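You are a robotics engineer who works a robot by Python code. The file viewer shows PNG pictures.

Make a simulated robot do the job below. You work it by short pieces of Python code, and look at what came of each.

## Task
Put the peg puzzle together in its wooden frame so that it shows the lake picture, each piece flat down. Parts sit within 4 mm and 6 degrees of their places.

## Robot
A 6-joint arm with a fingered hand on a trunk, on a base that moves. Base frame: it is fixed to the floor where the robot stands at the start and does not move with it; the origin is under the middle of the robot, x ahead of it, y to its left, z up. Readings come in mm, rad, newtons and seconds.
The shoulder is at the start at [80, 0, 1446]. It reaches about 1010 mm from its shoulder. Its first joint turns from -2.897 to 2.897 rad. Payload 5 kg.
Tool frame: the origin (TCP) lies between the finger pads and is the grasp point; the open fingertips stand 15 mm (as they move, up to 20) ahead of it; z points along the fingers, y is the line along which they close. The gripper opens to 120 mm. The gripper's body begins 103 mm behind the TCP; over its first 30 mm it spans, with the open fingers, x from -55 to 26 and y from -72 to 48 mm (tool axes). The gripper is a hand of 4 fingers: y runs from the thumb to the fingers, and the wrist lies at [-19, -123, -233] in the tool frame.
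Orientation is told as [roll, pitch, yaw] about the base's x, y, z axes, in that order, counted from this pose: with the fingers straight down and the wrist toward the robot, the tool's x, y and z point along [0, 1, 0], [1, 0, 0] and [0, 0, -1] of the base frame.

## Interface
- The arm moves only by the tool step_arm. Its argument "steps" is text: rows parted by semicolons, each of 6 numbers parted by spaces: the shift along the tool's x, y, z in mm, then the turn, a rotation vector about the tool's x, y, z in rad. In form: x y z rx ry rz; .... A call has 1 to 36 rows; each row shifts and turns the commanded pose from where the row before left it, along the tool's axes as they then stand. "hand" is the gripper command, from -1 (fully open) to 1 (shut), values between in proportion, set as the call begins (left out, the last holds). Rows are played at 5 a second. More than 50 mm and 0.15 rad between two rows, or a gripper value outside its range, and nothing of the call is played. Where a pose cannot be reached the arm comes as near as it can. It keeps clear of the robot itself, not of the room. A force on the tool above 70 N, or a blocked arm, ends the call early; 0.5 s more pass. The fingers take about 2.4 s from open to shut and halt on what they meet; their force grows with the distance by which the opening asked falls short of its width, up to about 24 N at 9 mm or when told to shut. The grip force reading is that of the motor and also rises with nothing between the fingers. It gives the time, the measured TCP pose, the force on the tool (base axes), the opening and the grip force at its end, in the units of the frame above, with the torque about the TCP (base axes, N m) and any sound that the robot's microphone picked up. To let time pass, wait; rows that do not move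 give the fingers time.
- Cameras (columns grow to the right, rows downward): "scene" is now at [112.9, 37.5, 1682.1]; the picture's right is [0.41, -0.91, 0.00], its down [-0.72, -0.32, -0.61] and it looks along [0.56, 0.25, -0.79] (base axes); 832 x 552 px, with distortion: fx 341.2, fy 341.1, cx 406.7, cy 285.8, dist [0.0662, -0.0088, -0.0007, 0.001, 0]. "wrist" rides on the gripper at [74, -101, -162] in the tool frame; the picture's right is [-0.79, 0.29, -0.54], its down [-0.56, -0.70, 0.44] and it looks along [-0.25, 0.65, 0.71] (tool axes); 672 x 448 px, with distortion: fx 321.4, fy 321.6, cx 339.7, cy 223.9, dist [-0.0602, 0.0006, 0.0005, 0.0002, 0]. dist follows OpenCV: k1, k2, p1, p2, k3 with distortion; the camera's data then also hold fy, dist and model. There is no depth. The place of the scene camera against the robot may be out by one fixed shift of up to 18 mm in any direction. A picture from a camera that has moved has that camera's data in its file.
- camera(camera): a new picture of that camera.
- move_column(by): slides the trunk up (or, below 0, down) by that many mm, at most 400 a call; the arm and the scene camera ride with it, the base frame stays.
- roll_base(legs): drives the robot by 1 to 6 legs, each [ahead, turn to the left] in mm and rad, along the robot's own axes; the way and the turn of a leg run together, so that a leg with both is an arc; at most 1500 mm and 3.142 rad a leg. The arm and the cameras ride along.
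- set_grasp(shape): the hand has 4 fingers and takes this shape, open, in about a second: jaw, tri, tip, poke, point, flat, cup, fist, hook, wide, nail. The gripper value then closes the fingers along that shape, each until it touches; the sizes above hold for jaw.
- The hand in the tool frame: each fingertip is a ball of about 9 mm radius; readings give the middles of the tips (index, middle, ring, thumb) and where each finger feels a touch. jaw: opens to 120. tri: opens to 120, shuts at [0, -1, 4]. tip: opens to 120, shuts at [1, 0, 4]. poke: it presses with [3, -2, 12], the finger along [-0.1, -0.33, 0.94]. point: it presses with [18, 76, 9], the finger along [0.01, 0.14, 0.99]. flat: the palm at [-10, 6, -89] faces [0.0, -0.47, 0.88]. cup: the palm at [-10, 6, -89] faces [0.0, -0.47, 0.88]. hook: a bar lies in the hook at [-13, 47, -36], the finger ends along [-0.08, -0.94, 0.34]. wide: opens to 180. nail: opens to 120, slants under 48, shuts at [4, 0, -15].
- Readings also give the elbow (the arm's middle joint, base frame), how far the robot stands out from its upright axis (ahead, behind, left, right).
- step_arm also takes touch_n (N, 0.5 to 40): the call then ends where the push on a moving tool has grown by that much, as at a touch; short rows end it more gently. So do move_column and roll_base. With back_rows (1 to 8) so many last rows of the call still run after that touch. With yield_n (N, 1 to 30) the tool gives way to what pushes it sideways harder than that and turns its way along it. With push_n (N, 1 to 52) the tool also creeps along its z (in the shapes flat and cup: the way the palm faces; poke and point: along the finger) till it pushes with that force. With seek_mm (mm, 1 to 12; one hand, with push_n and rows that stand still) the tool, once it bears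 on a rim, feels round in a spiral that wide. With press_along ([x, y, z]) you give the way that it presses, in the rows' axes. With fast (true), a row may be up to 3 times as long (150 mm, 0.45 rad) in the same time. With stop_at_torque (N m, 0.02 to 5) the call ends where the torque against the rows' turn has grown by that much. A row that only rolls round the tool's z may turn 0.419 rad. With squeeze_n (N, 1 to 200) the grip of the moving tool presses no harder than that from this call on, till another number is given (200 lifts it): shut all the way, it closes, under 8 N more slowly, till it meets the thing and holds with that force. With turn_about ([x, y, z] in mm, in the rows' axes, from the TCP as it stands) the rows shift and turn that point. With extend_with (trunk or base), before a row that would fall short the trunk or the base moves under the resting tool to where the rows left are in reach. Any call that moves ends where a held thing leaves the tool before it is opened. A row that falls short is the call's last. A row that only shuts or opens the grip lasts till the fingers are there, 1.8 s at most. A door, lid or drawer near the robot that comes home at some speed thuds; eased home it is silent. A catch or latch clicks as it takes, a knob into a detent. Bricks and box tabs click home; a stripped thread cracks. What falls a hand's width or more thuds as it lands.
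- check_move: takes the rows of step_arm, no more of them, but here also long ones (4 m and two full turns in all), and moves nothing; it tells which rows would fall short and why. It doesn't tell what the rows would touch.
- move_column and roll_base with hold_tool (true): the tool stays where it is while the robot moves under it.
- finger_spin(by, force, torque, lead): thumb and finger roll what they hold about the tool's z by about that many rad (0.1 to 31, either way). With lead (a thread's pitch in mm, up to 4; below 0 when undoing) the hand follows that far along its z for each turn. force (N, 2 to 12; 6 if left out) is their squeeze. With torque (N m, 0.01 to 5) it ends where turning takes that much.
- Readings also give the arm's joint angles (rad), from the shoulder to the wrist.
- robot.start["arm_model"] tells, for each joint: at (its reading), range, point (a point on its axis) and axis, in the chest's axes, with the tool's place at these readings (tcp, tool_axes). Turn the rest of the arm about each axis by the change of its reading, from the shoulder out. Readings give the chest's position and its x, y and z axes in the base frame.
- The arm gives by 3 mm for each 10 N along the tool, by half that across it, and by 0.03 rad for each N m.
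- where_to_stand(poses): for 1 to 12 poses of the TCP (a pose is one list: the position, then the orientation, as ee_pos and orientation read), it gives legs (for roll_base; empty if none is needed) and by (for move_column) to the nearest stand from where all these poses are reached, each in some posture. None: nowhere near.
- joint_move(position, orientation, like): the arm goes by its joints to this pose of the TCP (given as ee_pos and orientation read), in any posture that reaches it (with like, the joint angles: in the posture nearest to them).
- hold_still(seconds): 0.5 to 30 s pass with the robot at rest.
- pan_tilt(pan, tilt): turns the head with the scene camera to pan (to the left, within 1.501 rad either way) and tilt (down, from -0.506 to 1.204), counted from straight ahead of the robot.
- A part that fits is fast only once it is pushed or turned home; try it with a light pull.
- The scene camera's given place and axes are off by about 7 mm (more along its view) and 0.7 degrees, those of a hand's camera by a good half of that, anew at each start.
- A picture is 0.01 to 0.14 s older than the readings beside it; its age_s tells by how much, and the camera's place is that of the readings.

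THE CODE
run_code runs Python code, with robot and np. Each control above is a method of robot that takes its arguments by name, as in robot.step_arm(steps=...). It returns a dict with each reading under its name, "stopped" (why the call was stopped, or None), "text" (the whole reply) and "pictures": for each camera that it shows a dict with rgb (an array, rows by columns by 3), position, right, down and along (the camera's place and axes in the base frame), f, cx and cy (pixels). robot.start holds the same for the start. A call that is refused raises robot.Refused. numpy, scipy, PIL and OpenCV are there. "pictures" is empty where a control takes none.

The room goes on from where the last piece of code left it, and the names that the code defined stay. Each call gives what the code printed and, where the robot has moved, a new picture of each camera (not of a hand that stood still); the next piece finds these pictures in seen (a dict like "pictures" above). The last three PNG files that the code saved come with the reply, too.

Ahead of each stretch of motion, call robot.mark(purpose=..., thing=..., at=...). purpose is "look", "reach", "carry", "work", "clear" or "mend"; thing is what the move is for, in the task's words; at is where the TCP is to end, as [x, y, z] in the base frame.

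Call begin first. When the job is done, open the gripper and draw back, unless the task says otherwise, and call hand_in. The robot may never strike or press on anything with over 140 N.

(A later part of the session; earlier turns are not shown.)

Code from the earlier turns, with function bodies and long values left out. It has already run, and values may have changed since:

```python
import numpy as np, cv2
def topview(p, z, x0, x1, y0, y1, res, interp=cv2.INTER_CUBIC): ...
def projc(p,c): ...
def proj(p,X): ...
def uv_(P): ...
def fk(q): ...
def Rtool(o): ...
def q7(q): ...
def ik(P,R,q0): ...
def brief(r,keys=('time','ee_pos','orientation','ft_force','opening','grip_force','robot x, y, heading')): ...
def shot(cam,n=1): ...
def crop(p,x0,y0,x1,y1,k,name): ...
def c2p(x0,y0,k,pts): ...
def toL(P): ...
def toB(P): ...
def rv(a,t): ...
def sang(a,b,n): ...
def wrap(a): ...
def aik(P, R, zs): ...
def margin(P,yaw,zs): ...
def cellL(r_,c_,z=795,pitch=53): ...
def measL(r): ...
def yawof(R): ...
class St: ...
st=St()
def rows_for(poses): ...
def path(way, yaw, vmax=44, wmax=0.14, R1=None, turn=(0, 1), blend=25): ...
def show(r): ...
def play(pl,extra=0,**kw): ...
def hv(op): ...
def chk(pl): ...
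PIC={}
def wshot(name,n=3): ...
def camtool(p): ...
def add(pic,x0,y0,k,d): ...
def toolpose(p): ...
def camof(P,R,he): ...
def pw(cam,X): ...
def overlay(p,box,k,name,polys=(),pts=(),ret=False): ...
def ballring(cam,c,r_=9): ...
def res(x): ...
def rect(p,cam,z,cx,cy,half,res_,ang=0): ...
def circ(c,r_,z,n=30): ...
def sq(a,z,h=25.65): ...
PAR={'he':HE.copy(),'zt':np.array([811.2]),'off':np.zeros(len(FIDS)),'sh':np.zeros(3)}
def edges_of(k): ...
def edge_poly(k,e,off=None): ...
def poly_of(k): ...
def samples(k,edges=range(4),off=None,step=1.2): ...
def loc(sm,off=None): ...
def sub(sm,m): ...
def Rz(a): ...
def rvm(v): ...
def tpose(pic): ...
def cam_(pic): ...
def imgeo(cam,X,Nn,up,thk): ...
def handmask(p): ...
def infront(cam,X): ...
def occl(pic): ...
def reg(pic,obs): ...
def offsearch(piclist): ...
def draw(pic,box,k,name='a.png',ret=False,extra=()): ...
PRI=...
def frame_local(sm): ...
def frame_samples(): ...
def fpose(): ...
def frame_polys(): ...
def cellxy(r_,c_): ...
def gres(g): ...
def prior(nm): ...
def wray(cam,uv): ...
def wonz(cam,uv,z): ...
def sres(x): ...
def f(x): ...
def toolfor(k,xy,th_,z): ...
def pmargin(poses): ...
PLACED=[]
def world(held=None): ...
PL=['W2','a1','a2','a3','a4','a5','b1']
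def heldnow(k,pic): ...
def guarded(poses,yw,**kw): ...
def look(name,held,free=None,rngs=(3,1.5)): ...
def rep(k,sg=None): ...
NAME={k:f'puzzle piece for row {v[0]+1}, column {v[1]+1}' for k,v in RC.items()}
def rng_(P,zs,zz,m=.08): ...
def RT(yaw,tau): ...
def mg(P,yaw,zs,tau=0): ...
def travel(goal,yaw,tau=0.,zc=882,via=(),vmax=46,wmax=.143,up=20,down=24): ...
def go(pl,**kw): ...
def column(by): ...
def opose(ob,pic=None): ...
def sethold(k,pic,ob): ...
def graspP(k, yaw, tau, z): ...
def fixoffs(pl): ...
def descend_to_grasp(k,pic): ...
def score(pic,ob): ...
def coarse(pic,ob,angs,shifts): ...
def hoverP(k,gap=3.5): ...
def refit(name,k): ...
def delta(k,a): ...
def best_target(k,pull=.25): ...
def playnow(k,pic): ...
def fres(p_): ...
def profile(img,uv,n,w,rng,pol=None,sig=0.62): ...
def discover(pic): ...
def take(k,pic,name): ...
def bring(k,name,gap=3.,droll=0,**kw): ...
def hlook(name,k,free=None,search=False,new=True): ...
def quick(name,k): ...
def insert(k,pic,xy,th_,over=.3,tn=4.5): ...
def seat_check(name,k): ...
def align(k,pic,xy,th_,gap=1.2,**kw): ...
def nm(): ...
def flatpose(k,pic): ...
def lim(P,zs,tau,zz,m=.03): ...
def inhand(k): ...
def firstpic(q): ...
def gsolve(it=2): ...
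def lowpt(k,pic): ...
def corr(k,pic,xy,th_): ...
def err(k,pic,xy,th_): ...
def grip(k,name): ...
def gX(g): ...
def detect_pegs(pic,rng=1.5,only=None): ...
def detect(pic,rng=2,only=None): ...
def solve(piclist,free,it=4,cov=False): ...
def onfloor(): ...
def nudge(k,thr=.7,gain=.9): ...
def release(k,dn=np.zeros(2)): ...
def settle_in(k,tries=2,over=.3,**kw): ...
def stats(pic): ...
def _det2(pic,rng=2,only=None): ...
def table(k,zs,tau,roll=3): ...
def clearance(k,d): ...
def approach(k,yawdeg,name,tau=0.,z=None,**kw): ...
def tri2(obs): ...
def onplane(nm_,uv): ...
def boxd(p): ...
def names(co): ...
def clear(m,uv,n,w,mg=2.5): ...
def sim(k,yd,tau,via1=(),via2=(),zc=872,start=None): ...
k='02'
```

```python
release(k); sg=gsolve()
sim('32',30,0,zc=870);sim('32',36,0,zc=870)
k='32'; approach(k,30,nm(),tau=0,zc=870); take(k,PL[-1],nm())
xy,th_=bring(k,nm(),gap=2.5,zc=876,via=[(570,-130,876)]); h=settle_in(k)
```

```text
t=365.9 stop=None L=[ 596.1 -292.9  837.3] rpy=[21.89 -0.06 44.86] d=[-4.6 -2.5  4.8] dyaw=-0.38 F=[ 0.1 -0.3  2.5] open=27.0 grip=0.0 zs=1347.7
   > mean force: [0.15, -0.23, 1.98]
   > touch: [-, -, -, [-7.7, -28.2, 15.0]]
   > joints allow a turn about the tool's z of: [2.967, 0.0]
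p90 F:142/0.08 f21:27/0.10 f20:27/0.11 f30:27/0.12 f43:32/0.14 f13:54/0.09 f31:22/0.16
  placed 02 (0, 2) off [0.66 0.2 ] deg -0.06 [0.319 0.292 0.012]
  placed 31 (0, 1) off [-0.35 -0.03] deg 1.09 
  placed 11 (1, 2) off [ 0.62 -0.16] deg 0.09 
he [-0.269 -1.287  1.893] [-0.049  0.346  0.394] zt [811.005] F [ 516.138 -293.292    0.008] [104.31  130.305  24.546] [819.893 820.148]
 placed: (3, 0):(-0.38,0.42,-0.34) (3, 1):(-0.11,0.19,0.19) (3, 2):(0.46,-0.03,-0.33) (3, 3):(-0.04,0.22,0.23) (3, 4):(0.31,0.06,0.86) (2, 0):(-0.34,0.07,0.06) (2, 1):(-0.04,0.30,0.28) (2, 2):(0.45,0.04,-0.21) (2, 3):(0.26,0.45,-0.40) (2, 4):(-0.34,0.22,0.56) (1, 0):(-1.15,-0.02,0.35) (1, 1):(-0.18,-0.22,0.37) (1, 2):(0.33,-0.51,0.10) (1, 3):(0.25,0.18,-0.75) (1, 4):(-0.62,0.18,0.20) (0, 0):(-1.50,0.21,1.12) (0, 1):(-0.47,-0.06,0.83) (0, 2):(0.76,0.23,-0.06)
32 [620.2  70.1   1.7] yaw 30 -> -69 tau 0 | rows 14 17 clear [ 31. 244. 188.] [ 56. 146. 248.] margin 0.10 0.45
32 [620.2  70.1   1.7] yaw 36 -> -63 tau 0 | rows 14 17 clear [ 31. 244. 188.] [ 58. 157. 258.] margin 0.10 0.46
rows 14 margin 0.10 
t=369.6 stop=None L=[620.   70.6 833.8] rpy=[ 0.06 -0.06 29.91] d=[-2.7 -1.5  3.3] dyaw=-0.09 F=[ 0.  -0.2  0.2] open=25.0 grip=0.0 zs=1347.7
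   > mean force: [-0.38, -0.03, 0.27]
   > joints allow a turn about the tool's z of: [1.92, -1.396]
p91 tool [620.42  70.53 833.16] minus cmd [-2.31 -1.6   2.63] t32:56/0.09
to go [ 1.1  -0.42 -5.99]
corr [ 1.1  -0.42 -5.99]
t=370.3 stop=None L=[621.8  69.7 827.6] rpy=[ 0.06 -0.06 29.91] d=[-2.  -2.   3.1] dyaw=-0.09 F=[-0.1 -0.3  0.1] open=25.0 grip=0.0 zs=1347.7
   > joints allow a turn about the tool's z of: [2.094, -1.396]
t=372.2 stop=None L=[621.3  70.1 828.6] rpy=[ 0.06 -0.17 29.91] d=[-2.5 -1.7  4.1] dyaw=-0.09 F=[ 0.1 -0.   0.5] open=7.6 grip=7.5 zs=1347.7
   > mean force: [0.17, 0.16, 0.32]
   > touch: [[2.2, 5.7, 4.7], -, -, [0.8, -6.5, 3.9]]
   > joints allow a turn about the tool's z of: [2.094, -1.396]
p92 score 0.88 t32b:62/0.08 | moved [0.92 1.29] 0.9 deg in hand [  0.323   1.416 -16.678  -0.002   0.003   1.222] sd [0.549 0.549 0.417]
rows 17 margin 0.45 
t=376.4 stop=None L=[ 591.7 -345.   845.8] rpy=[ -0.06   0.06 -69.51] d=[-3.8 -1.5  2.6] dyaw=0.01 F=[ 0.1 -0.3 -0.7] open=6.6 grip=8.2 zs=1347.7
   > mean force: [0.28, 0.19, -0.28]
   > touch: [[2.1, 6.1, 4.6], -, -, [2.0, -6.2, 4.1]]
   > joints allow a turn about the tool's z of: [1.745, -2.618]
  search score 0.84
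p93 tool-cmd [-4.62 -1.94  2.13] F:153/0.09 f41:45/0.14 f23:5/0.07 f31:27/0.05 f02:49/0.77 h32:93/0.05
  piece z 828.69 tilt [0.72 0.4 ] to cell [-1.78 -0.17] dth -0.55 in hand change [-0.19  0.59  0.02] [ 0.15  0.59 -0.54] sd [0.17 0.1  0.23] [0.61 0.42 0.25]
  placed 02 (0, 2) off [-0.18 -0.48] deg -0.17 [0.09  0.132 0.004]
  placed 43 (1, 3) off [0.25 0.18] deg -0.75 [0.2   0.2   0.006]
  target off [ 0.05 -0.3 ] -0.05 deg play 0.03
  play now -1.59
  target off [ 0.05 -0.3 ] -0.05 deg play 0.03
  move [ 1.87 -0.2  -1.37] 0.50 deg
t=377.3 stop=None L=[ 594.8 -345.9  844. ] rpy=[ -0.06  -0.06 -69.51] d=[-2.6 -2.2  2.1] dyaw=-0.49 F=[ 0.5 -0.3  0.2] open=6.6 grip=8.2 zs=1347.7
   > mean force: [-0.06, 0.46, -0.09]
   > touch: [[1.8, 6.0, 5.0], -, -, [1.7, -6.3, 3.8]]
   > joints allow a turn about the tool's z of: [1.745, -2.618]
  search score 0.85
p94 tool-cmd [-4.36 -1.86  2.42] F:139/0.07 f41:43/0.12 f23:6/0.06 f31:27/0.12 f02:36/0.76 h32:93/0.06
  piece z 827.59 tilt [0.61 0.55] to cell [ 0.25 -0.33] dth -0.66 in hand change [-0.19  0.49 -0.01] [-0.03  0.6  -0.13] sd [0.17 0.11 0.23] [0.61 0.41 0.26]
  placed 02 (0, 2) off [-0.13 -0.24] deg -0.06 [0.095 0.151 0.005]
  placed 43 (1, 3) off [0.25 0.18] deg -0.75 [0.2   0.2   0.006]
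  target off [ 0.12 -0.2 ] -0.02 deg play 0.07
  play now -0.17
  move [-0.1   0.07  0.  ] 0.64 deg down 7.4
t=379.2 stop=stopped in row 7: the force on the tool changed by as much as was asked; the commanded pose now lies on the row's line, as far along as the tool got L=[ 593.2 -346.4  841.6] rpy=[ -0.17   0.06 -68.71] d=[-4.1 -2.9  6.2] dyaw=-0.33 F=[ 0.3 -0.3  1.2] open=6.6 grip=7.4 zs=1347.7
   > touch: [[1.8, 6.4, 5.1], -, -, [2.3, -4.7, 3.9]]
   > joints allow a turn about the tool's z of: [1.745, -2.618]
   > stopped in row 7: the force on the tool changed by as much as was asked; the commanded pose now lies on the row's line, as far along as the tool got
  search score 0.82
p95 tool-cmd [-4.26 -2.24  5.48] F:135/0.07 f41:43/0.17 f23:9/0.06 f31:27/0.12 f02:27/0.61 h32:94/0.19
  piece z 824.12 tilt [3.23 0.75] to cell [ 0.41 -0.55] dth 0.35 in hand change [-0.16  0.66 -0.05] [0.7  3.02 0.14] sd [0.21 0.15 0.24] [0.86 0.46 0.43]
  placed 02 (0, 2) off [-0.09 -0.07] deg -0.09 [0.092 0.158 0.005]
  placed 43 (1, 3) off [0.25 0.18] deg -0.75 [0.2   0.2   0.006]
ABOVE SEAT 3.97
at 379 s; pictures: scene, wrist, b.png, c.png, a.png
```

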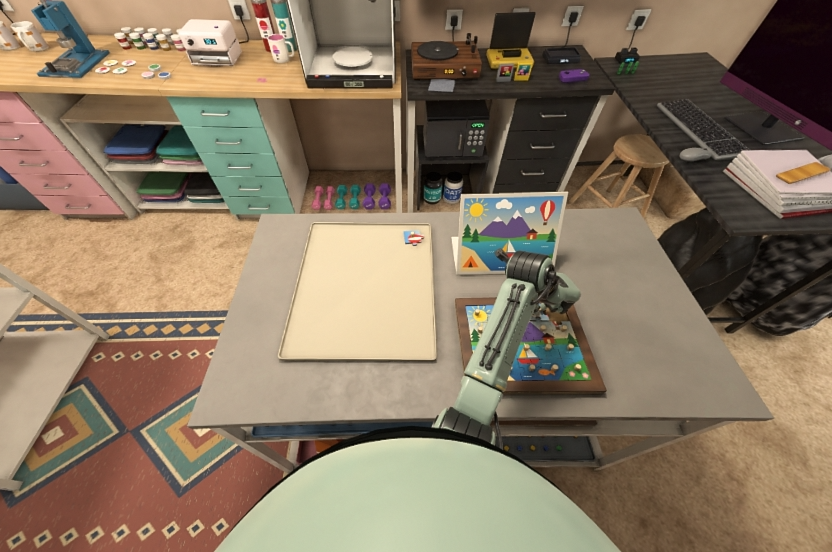

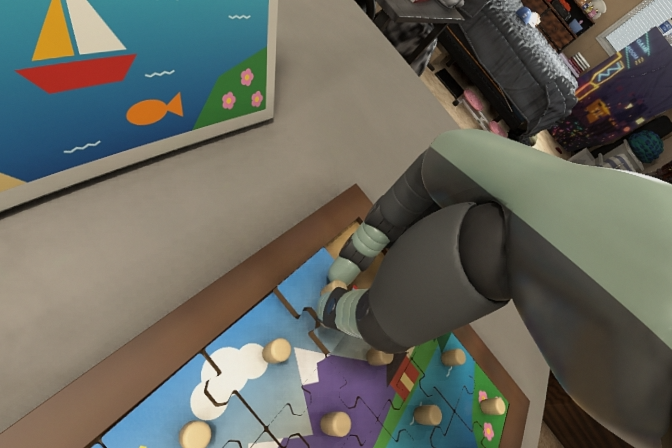

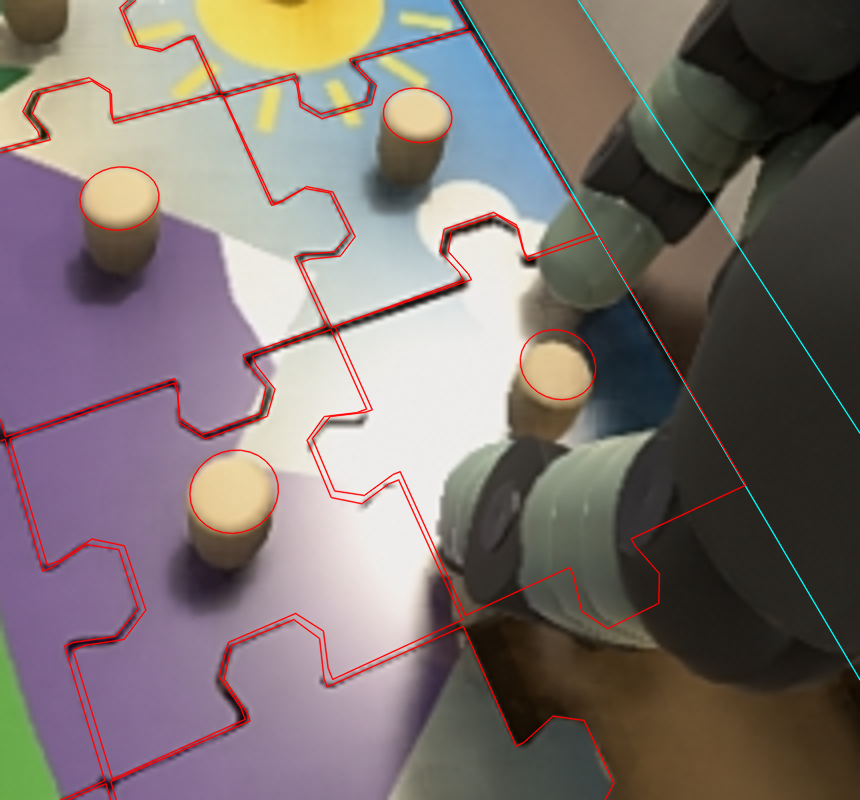

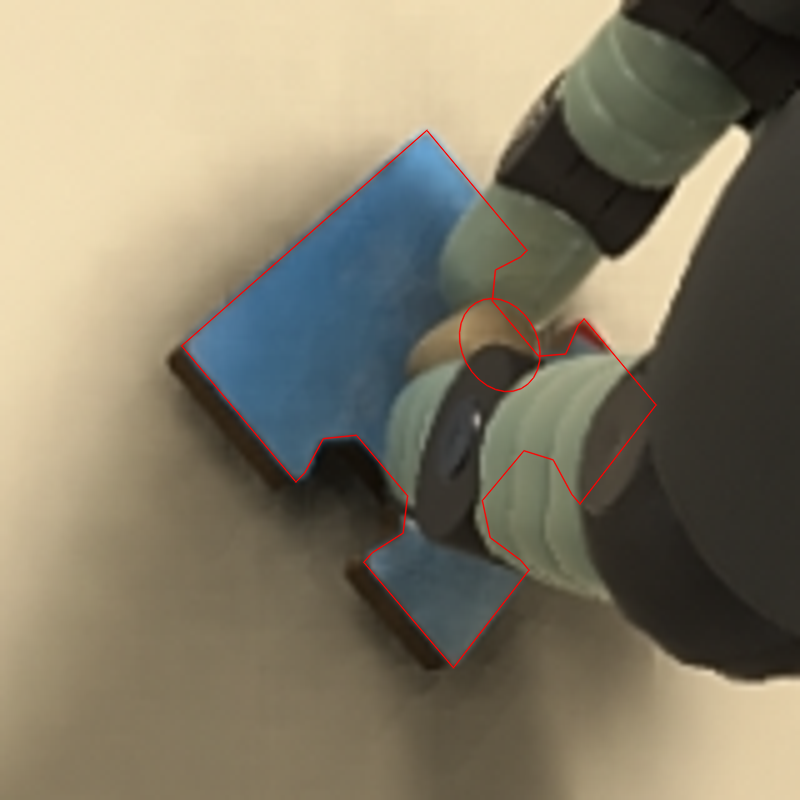

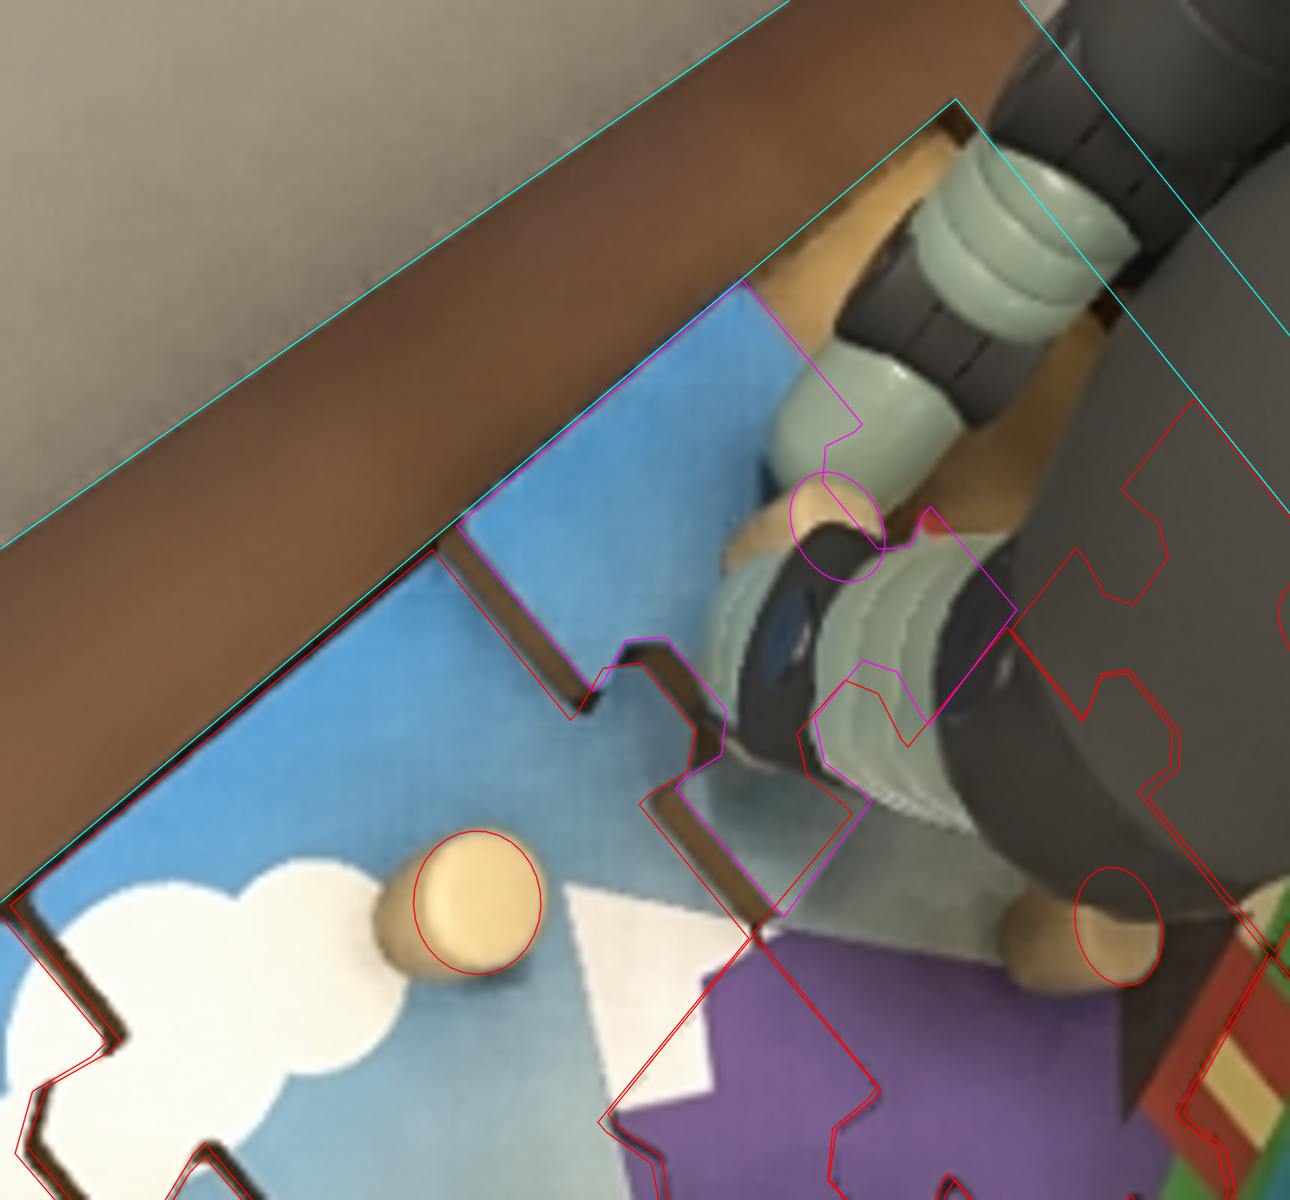

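```python
PAR['f02'][1]-=1.2;PAR['f11'][1]-=.3
for o in ['f02','f11']: PRI[o]=(PAR[o].copy(),np.array([1.,1.,.03]))
for o in ['f43','f31','f12']: PRI[o]=(PAR[o].copy(),np.array([.5,.5,.012]))
for pn in ['p94']:
    for rng in (2.5,1.5,1.2): detect(pn,rng);sg=solve([pn],['c'+pn]+['f'+q for q in PLACED],it=3)
    print(stats(pn))
    for q in ['02','11','43','31','12']: rep(q)
draw('p94',(170,230,430,448),5,'b.png')
```

```text
F:144/0.06 f41:42/0.09 f23:6/0.03 f31:27/0.08 f02:29/0.08 h32:94/0.37
  placed 02 (0, 2) off [-0.54 -0.99] deg -0.54 
  placed 11 (1, 2) off [ 0.  -0.4] deg 0.10 
  placed 43 (1, 3) off [0.25 0.18] deg -0.75 
  placed 31 (0, 1) off [-0.51 -0.04] deg 0.72 
  placed 12 (1, 1) off [-0.18 -0.22] deg 0.37
at 379 s; pictures: b.png
```

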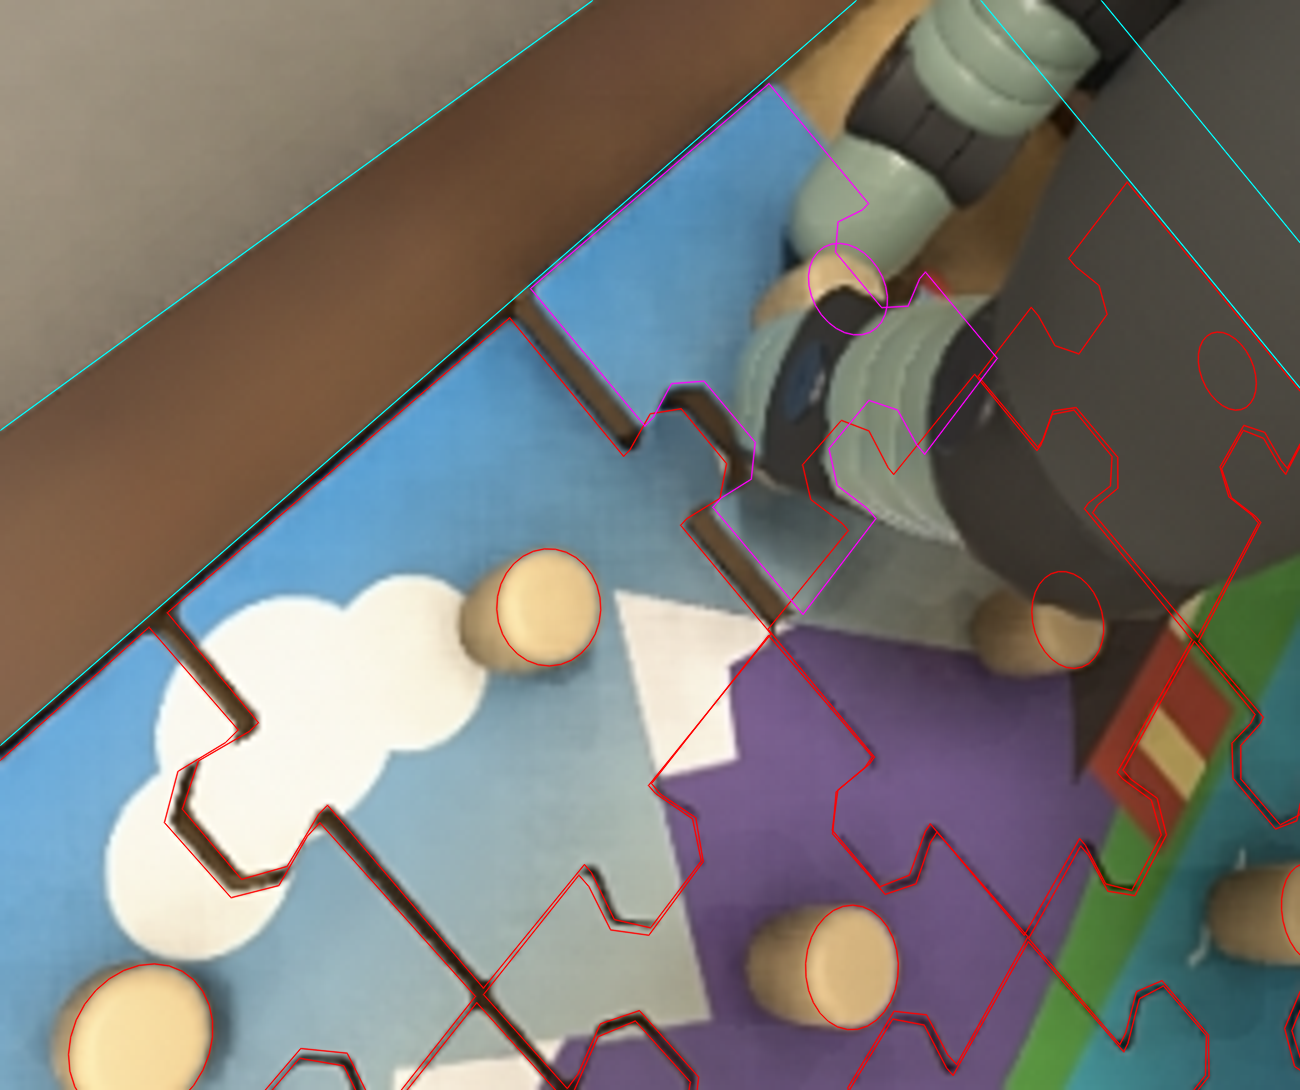

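```python
for o in ['f02','f11','f43','f31','f12']: PRI[o]=(PAR[o].copy(),np.array([.2,.2,.006]))
print(PL[-1]);hlook(PL[-1],k,new=False);xy,th_=best_target(k);playnow(k,PL[-1])
print(st.P,st.d0,tpose(PL[-1])[0]-st.P, corr(k,PL[-1],xy,th_)[0]-st.P, np.degrees(corr(k,PL[-1],xy,th_)[1]-st.yaw))
draw(PL[-1],(200,200,415,400),6)
```

```text
p95
p95 tool-cmd [-4.32 -2.23  2.6 ] F:136/0.07 f41:43/0.11 f23:9/0.05 f31:27/0.09 f02:27/0.06 h32:94/0.18
  piece z 824.30 tilt [3.24 0.69] to cell [ 0.36 -0.54] dth 0.37 in hand change [-0.15  0.66 -0.05] [0.7  2.99 0.01] sd [0.21 0.15 0.24] [0.86 0.47 0.43]
  placed 02 (0, 2) off [-0.49 -0.88] deg -0.60 [0.08  0.128 0.004]
  placed 43 (1, 3) off [0.25 0.18] deg -0.75 [0.2   0.2   0.006]
  target off [-0.18 -0.49] -0.00 deg play -0.23
  play now -0.52
[ 597.304 -343.555  838.434] [-4.359 -1.858  2.42 ] [-4.323 -2.227  2.595] [-0.502 -0.127  0.   ] -0.36861601980264297
at 379 s; pictures: a.png
```

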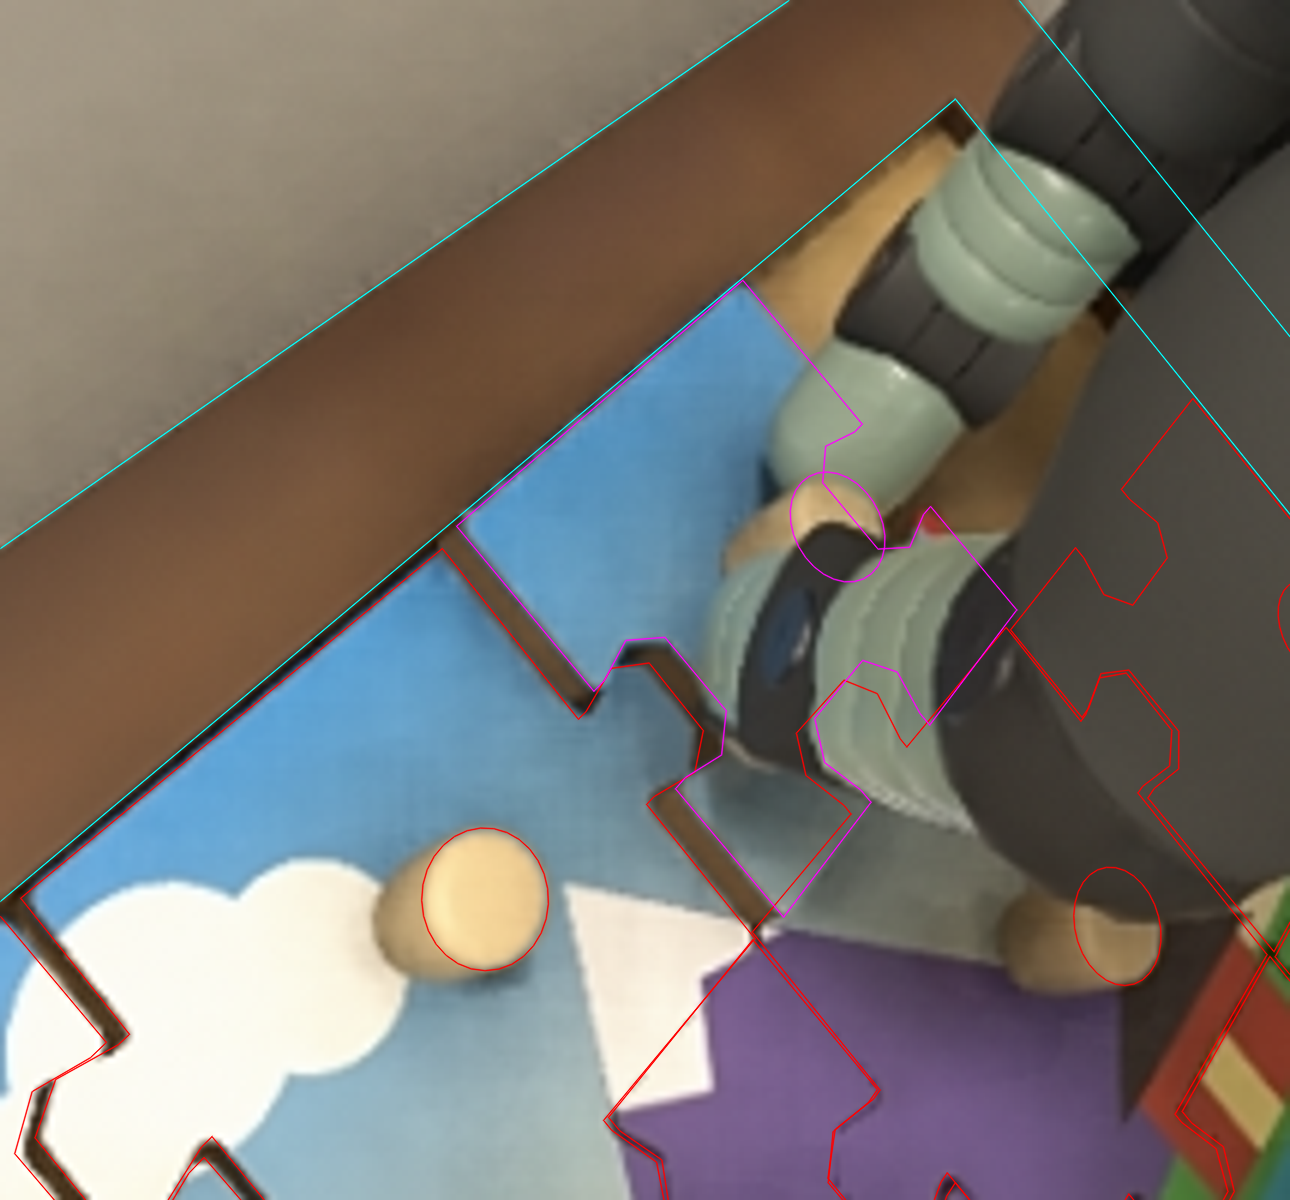

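```python
robot.mark(purpose="carry",thing=NAME[k],at=toB(st.P+[-.8,-.3,-4.5]).tolist())
Pc=st.P+[-.85,-.35,0];Rn=st.R.copy()
poses=[(Pc+[0,0,z],Rn) for z in (.3,-.3,-1.3,-2.4,-3.5,-4.4,-4.4,-4.4,-4.4)]
st.d0=tpose(PL[-1])[0]-st.P;r=guarded(poses,st.yaw,touch_n=4.5)
pic=nm();h=seat_check(pic,k);print('ABOVE SEAT %.2f'%h);draw(pic,(200,200,415,400),6)
```

```text
t=381.0 stop=stopped in row 6: the force on the tool changed by as much as was asked; the commanded pose now lies on the row's line, as far along as the tool got L=[ 593.  -345.1  842.2] rpy=[ -0.17   0.06 -68.71] d=[-3.4 -1.2  7.3] dyaw=-0.33 F=[ 0.4 -0.1  1.5] open=6.6 grip=8.4 zs=1347.7
   > touch: [[1.8, 6.4, 5.2], -, -, [1.4, -5.2, 3.4]]
   > joints allow a turn about the tool's z of: [1.745, -2.618]
   > stopped in row 6: the force on the tool changed by as much as was asked; the commanded pose now lies on the row's line, as far along as the tool got
  search score 0.87
p96 tool-cmd [-4.14 -2.03  6.09] F:139/0.06 f41:42/0.09 f23:5/0.04 f31:27/0.14 f02:27/0.09 h32:94/0.15
  piece z 824.27 tilt [3.32 0.65] to cell [-0.21 -0.58] dth -0.32 in hand change [-0.21  0.79 -0.06] [ 0.81  3.03 -0.7 ] sd [0.21 0.17 0.24] [0.88 0.48 0.49]
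  placed 02 (0, 2) off [-0.54 -0.83] deg -0.73 [0.082 0.132 0.004]
  placed 43 (1, 3) off [0.25 0.18] deg -0.75 [0.2   0.2   0.006]
ABOVE SEAT 4.13
at 381 s; pictures: scene, wrist, a.png
```

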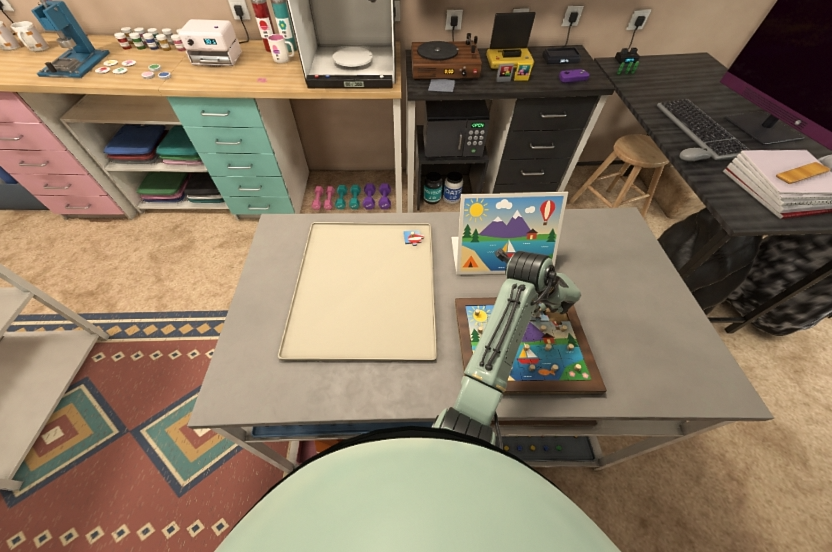

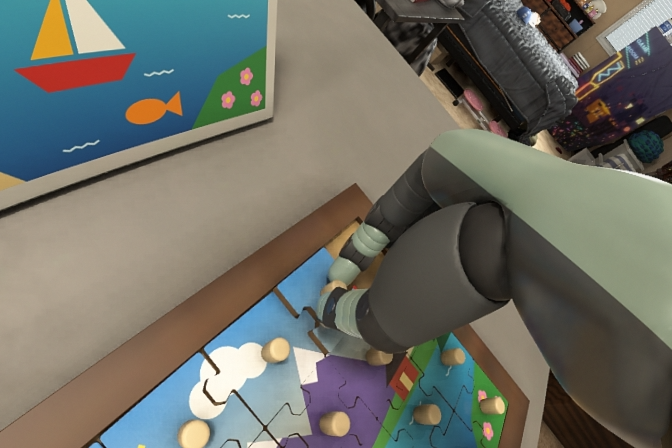

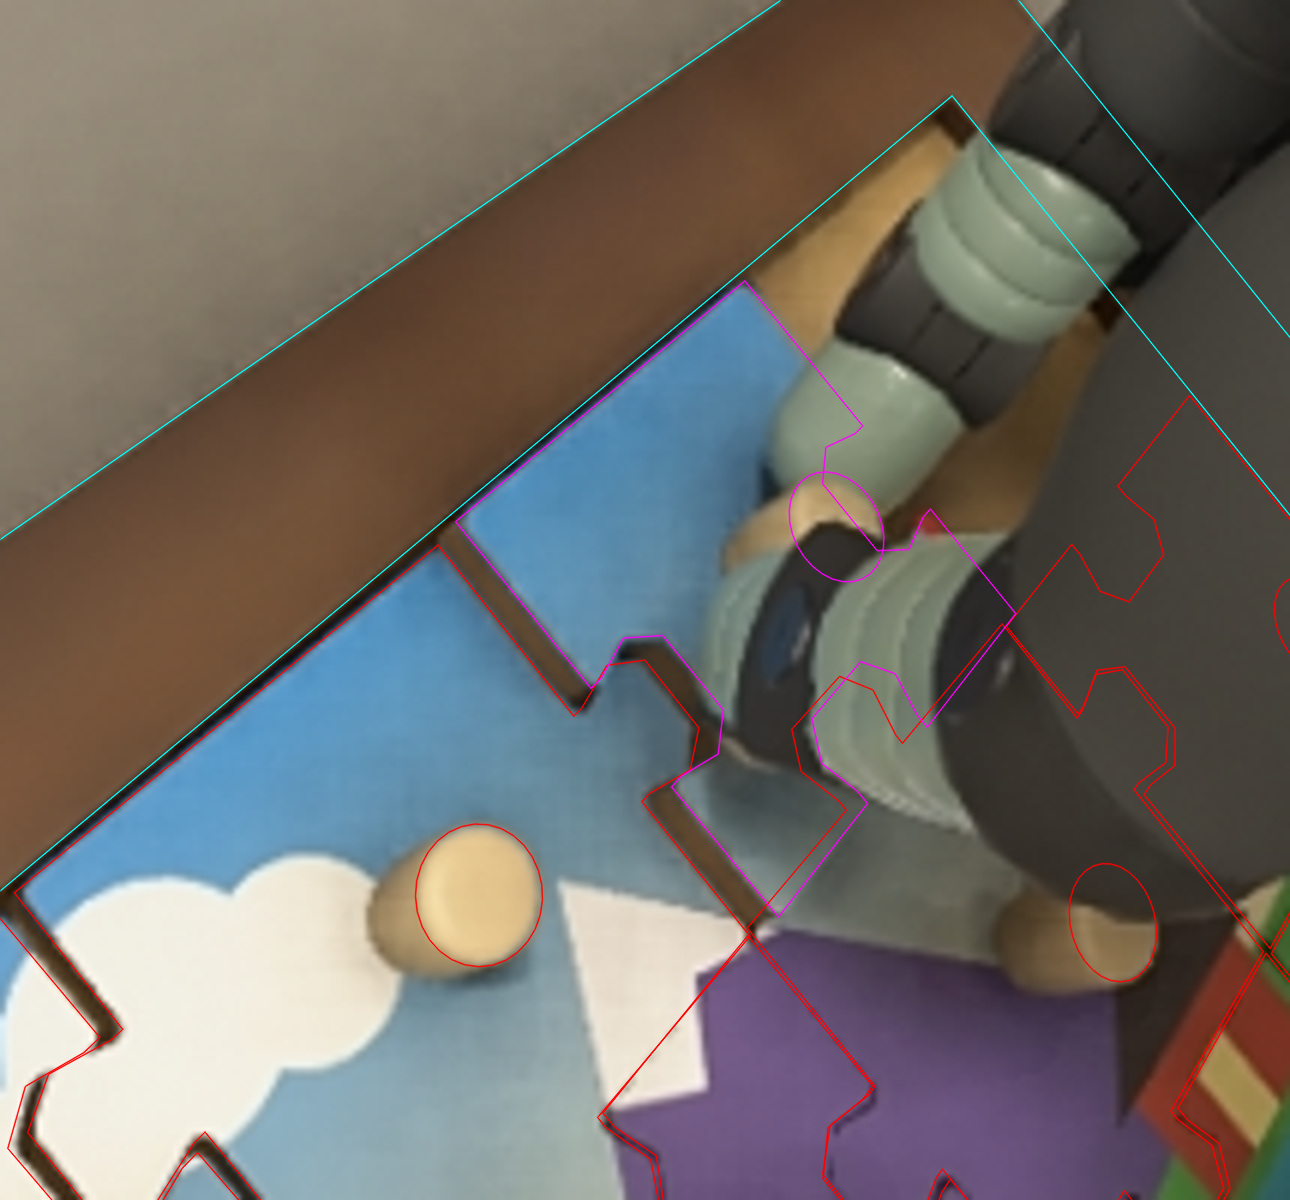

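```python
robot.mark(purpose="carry",thing=NAME[k],at=toB(st.P+[-.7,-1.,-4.5]).tolist())
Pc=st.P+[-.65,-1.0,0];Rn=st.R.copy()
poses=[(Pc+[0,0,z],Rn) for z in (.5,.3,-.5,-1.4,-2.5,-3.6,-4.5,-4.5,-4.5,-4.5)]
st.d0=tpose(PL[-1])[0]-st.P;r=guarded(poses,st.yaw,touch_n=4.5)
for o in ['f02','f43']: PRI[o]=(PAR[o].copy(),np.array([.6,.6,.015]))
pic=nm();h=seat_check(pic,k);print('ABOVE SEAT %.2f'%h);draw(pic,(200,200,415,400),6)
```

```text
t=382.9 stop=stopped in row 7: the force on the tool changed by as much as was asked; the commanded pose now lies on the row's line, as far along as the tool got L=[ 591.7 -347.4  840.5] rpy=[ -0.17   0.06 -68.71] d=[-4.1 -2.5  5.7] dyaw=-0.33 F=[-0.  -0.4  0.3] open=6.6 grip=8.1 zs=1347.6
   > touch: [[1.7, 6.0, 5.0], -, -, [1.6, -5.2, 3.8]]
   > joints allow a turn about the tool's z of: [1.745, -2.618]
   > stopped in row 7: the force on the tool changed by as much as was asked; the commanded pose now lies on the row's line, as far along as the tool got
  search score 0.86
p97 tool-cmd [-4.37 -1.95  5.93] F:137/0.08 f41:41/0.11 f23:6/0.05 f31:27/0.19 f02:27/0.06 h32:93/0.15
  piece z 824.01 tilt [3.35 0.6 ] to cell [-0.99 -1.49] dth -0.93 in hand change [-0.19  0.9  -0.06] [ 0.92  3.06 -0.6 ] sd [0.22 0.16 0.24] [0.87 0.5  0.45]
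  placed 02 (0, 2) off [-0.66 -0.79] deg -0.85 [0.085 0.168 0.006]
  placed 43 (1, 3) off [0.25 0.18] deg -0.75 [0.6   0.6   0.015]
ABOVE SEAT 3.86
at 383 s; pictures: scene, wrist, a.png
```

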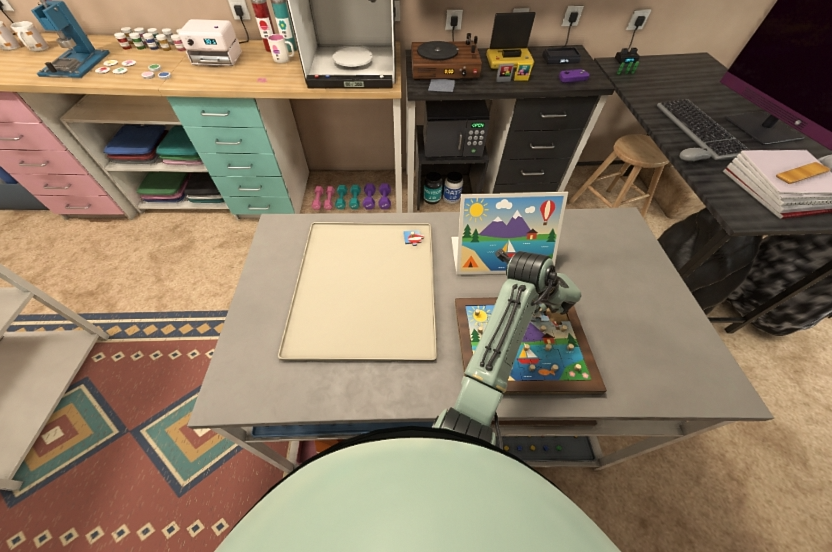

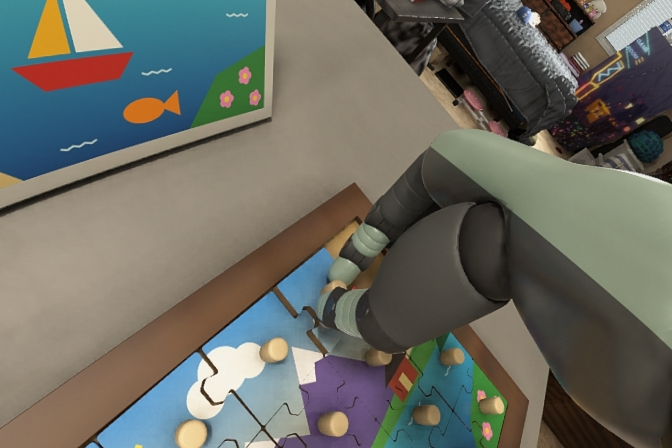

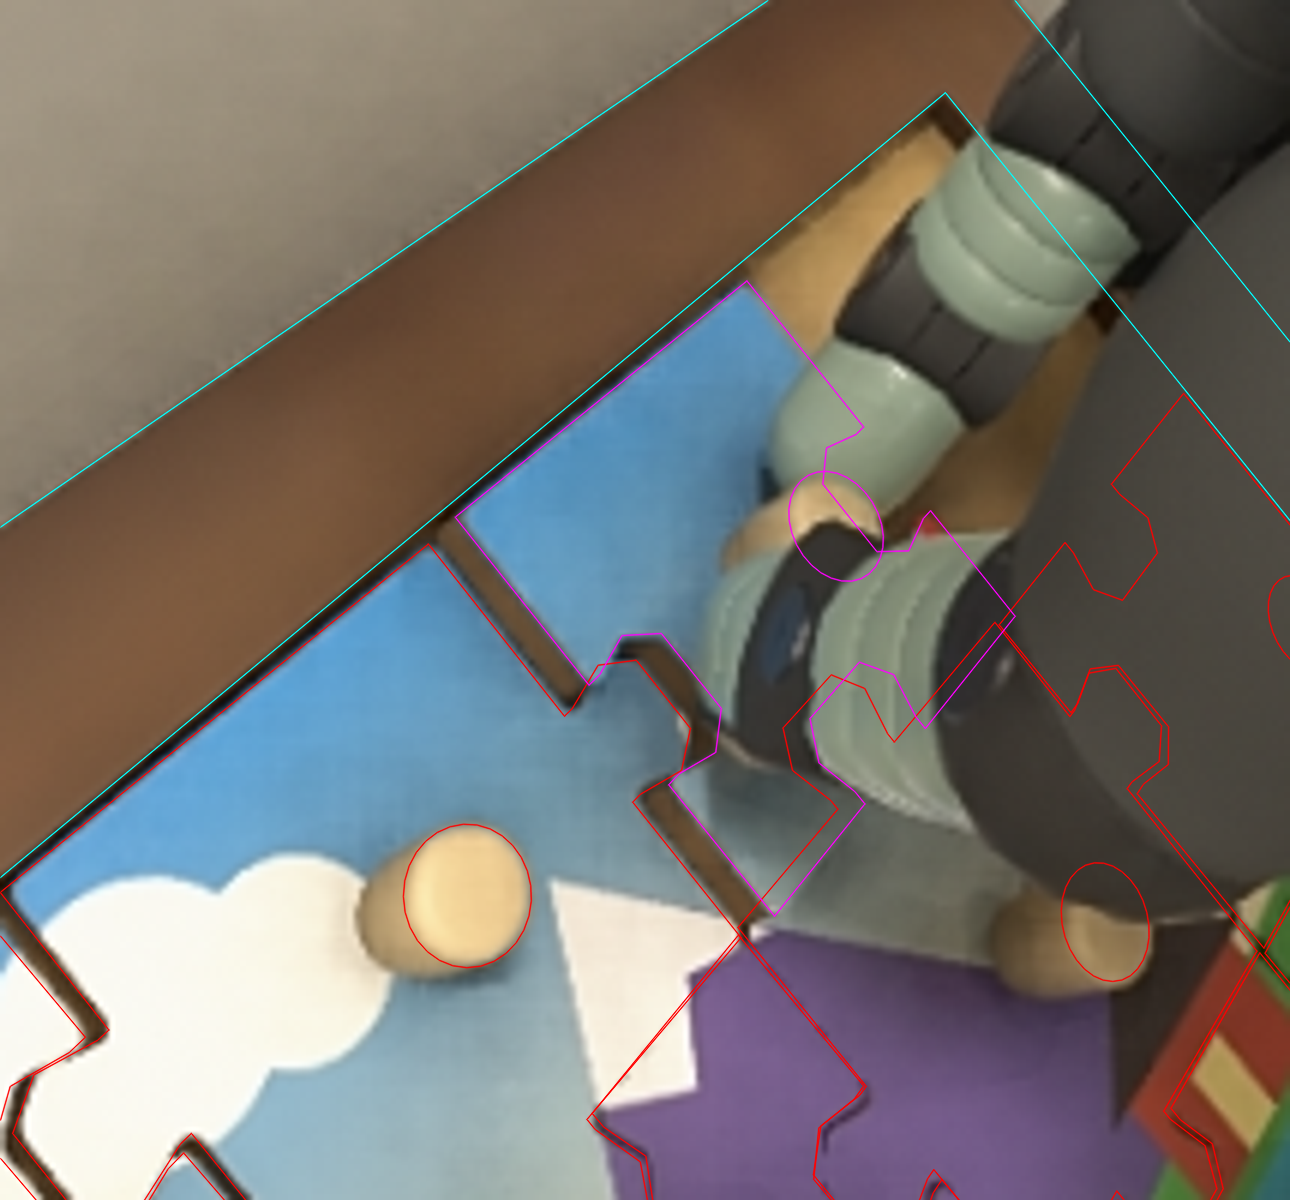

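```python
robot.mark(purpose="mend",thing=NAME[k],at=toB(st.P+[0,0,2]).tolist())
play(([(st.P+[-.1,.2,2.0],st.R)],st.yaw,st.tilt),extra=3)
for o in ['f02']: PRI[o]=(PAR[o].copy(),np.array([.3,.3,.01]))
pic=nm();hlook(pic,k,search=True);xy,th_=best_target(k);playnow(k,pic);draw(pic,(250,230,430,448),6)
crop(PIC[pic],250,230,430,448,6,'b.png')
```

```text
t=383.7 stop=None L=[ 592.1 -345.5  841.9] rpy=[ -0.17   0.06 -68.71] d=[-3.6 -0.8  1.7] dyaw=-0.33 F=[-0.6 -0.4 -1. ] open=6.6 grip=7.8 zs=1347.7
   > mean force: [-0.28, -0.02, 0.08]
   > touch: [[2.4, 5.6, 4.7], -, -, [2.0, -4.6, 4.0]]
   > joints allow a turn about the tool's z of: [1.745, -2.618]
  search score 0.88
p98 tool-cmd [-4.23 -1.18  1.31] F:137/0.08 f41:44/0.14 f23:7/0.04 f31:27/0.15 f02:27/0.08 h32:93/0.08
  piece z 824.81 tilt [2.27 0.4 ] to cell [-1.08 -0.59] dth -0.63 in hand change [-0.19  0.75  0.02] [0.73 2.03 0.29] sd [0.17 0.1  0.23] [0.58 0.42 0.23]
  placed 02 (0, 2) off [-0.69 -0.7 ] deg -0.89 [0.084 0.152 0.005]
  placed 43 (1, 3) off [0.25 0.18] deg -0.75 [0.6   0.6   0.015]
  target off [-0.28 -0.37] 0.15 deg play -0.40
  play now -0.86
at 384 s; pictures: scene, wrist, a.png, b.png
```

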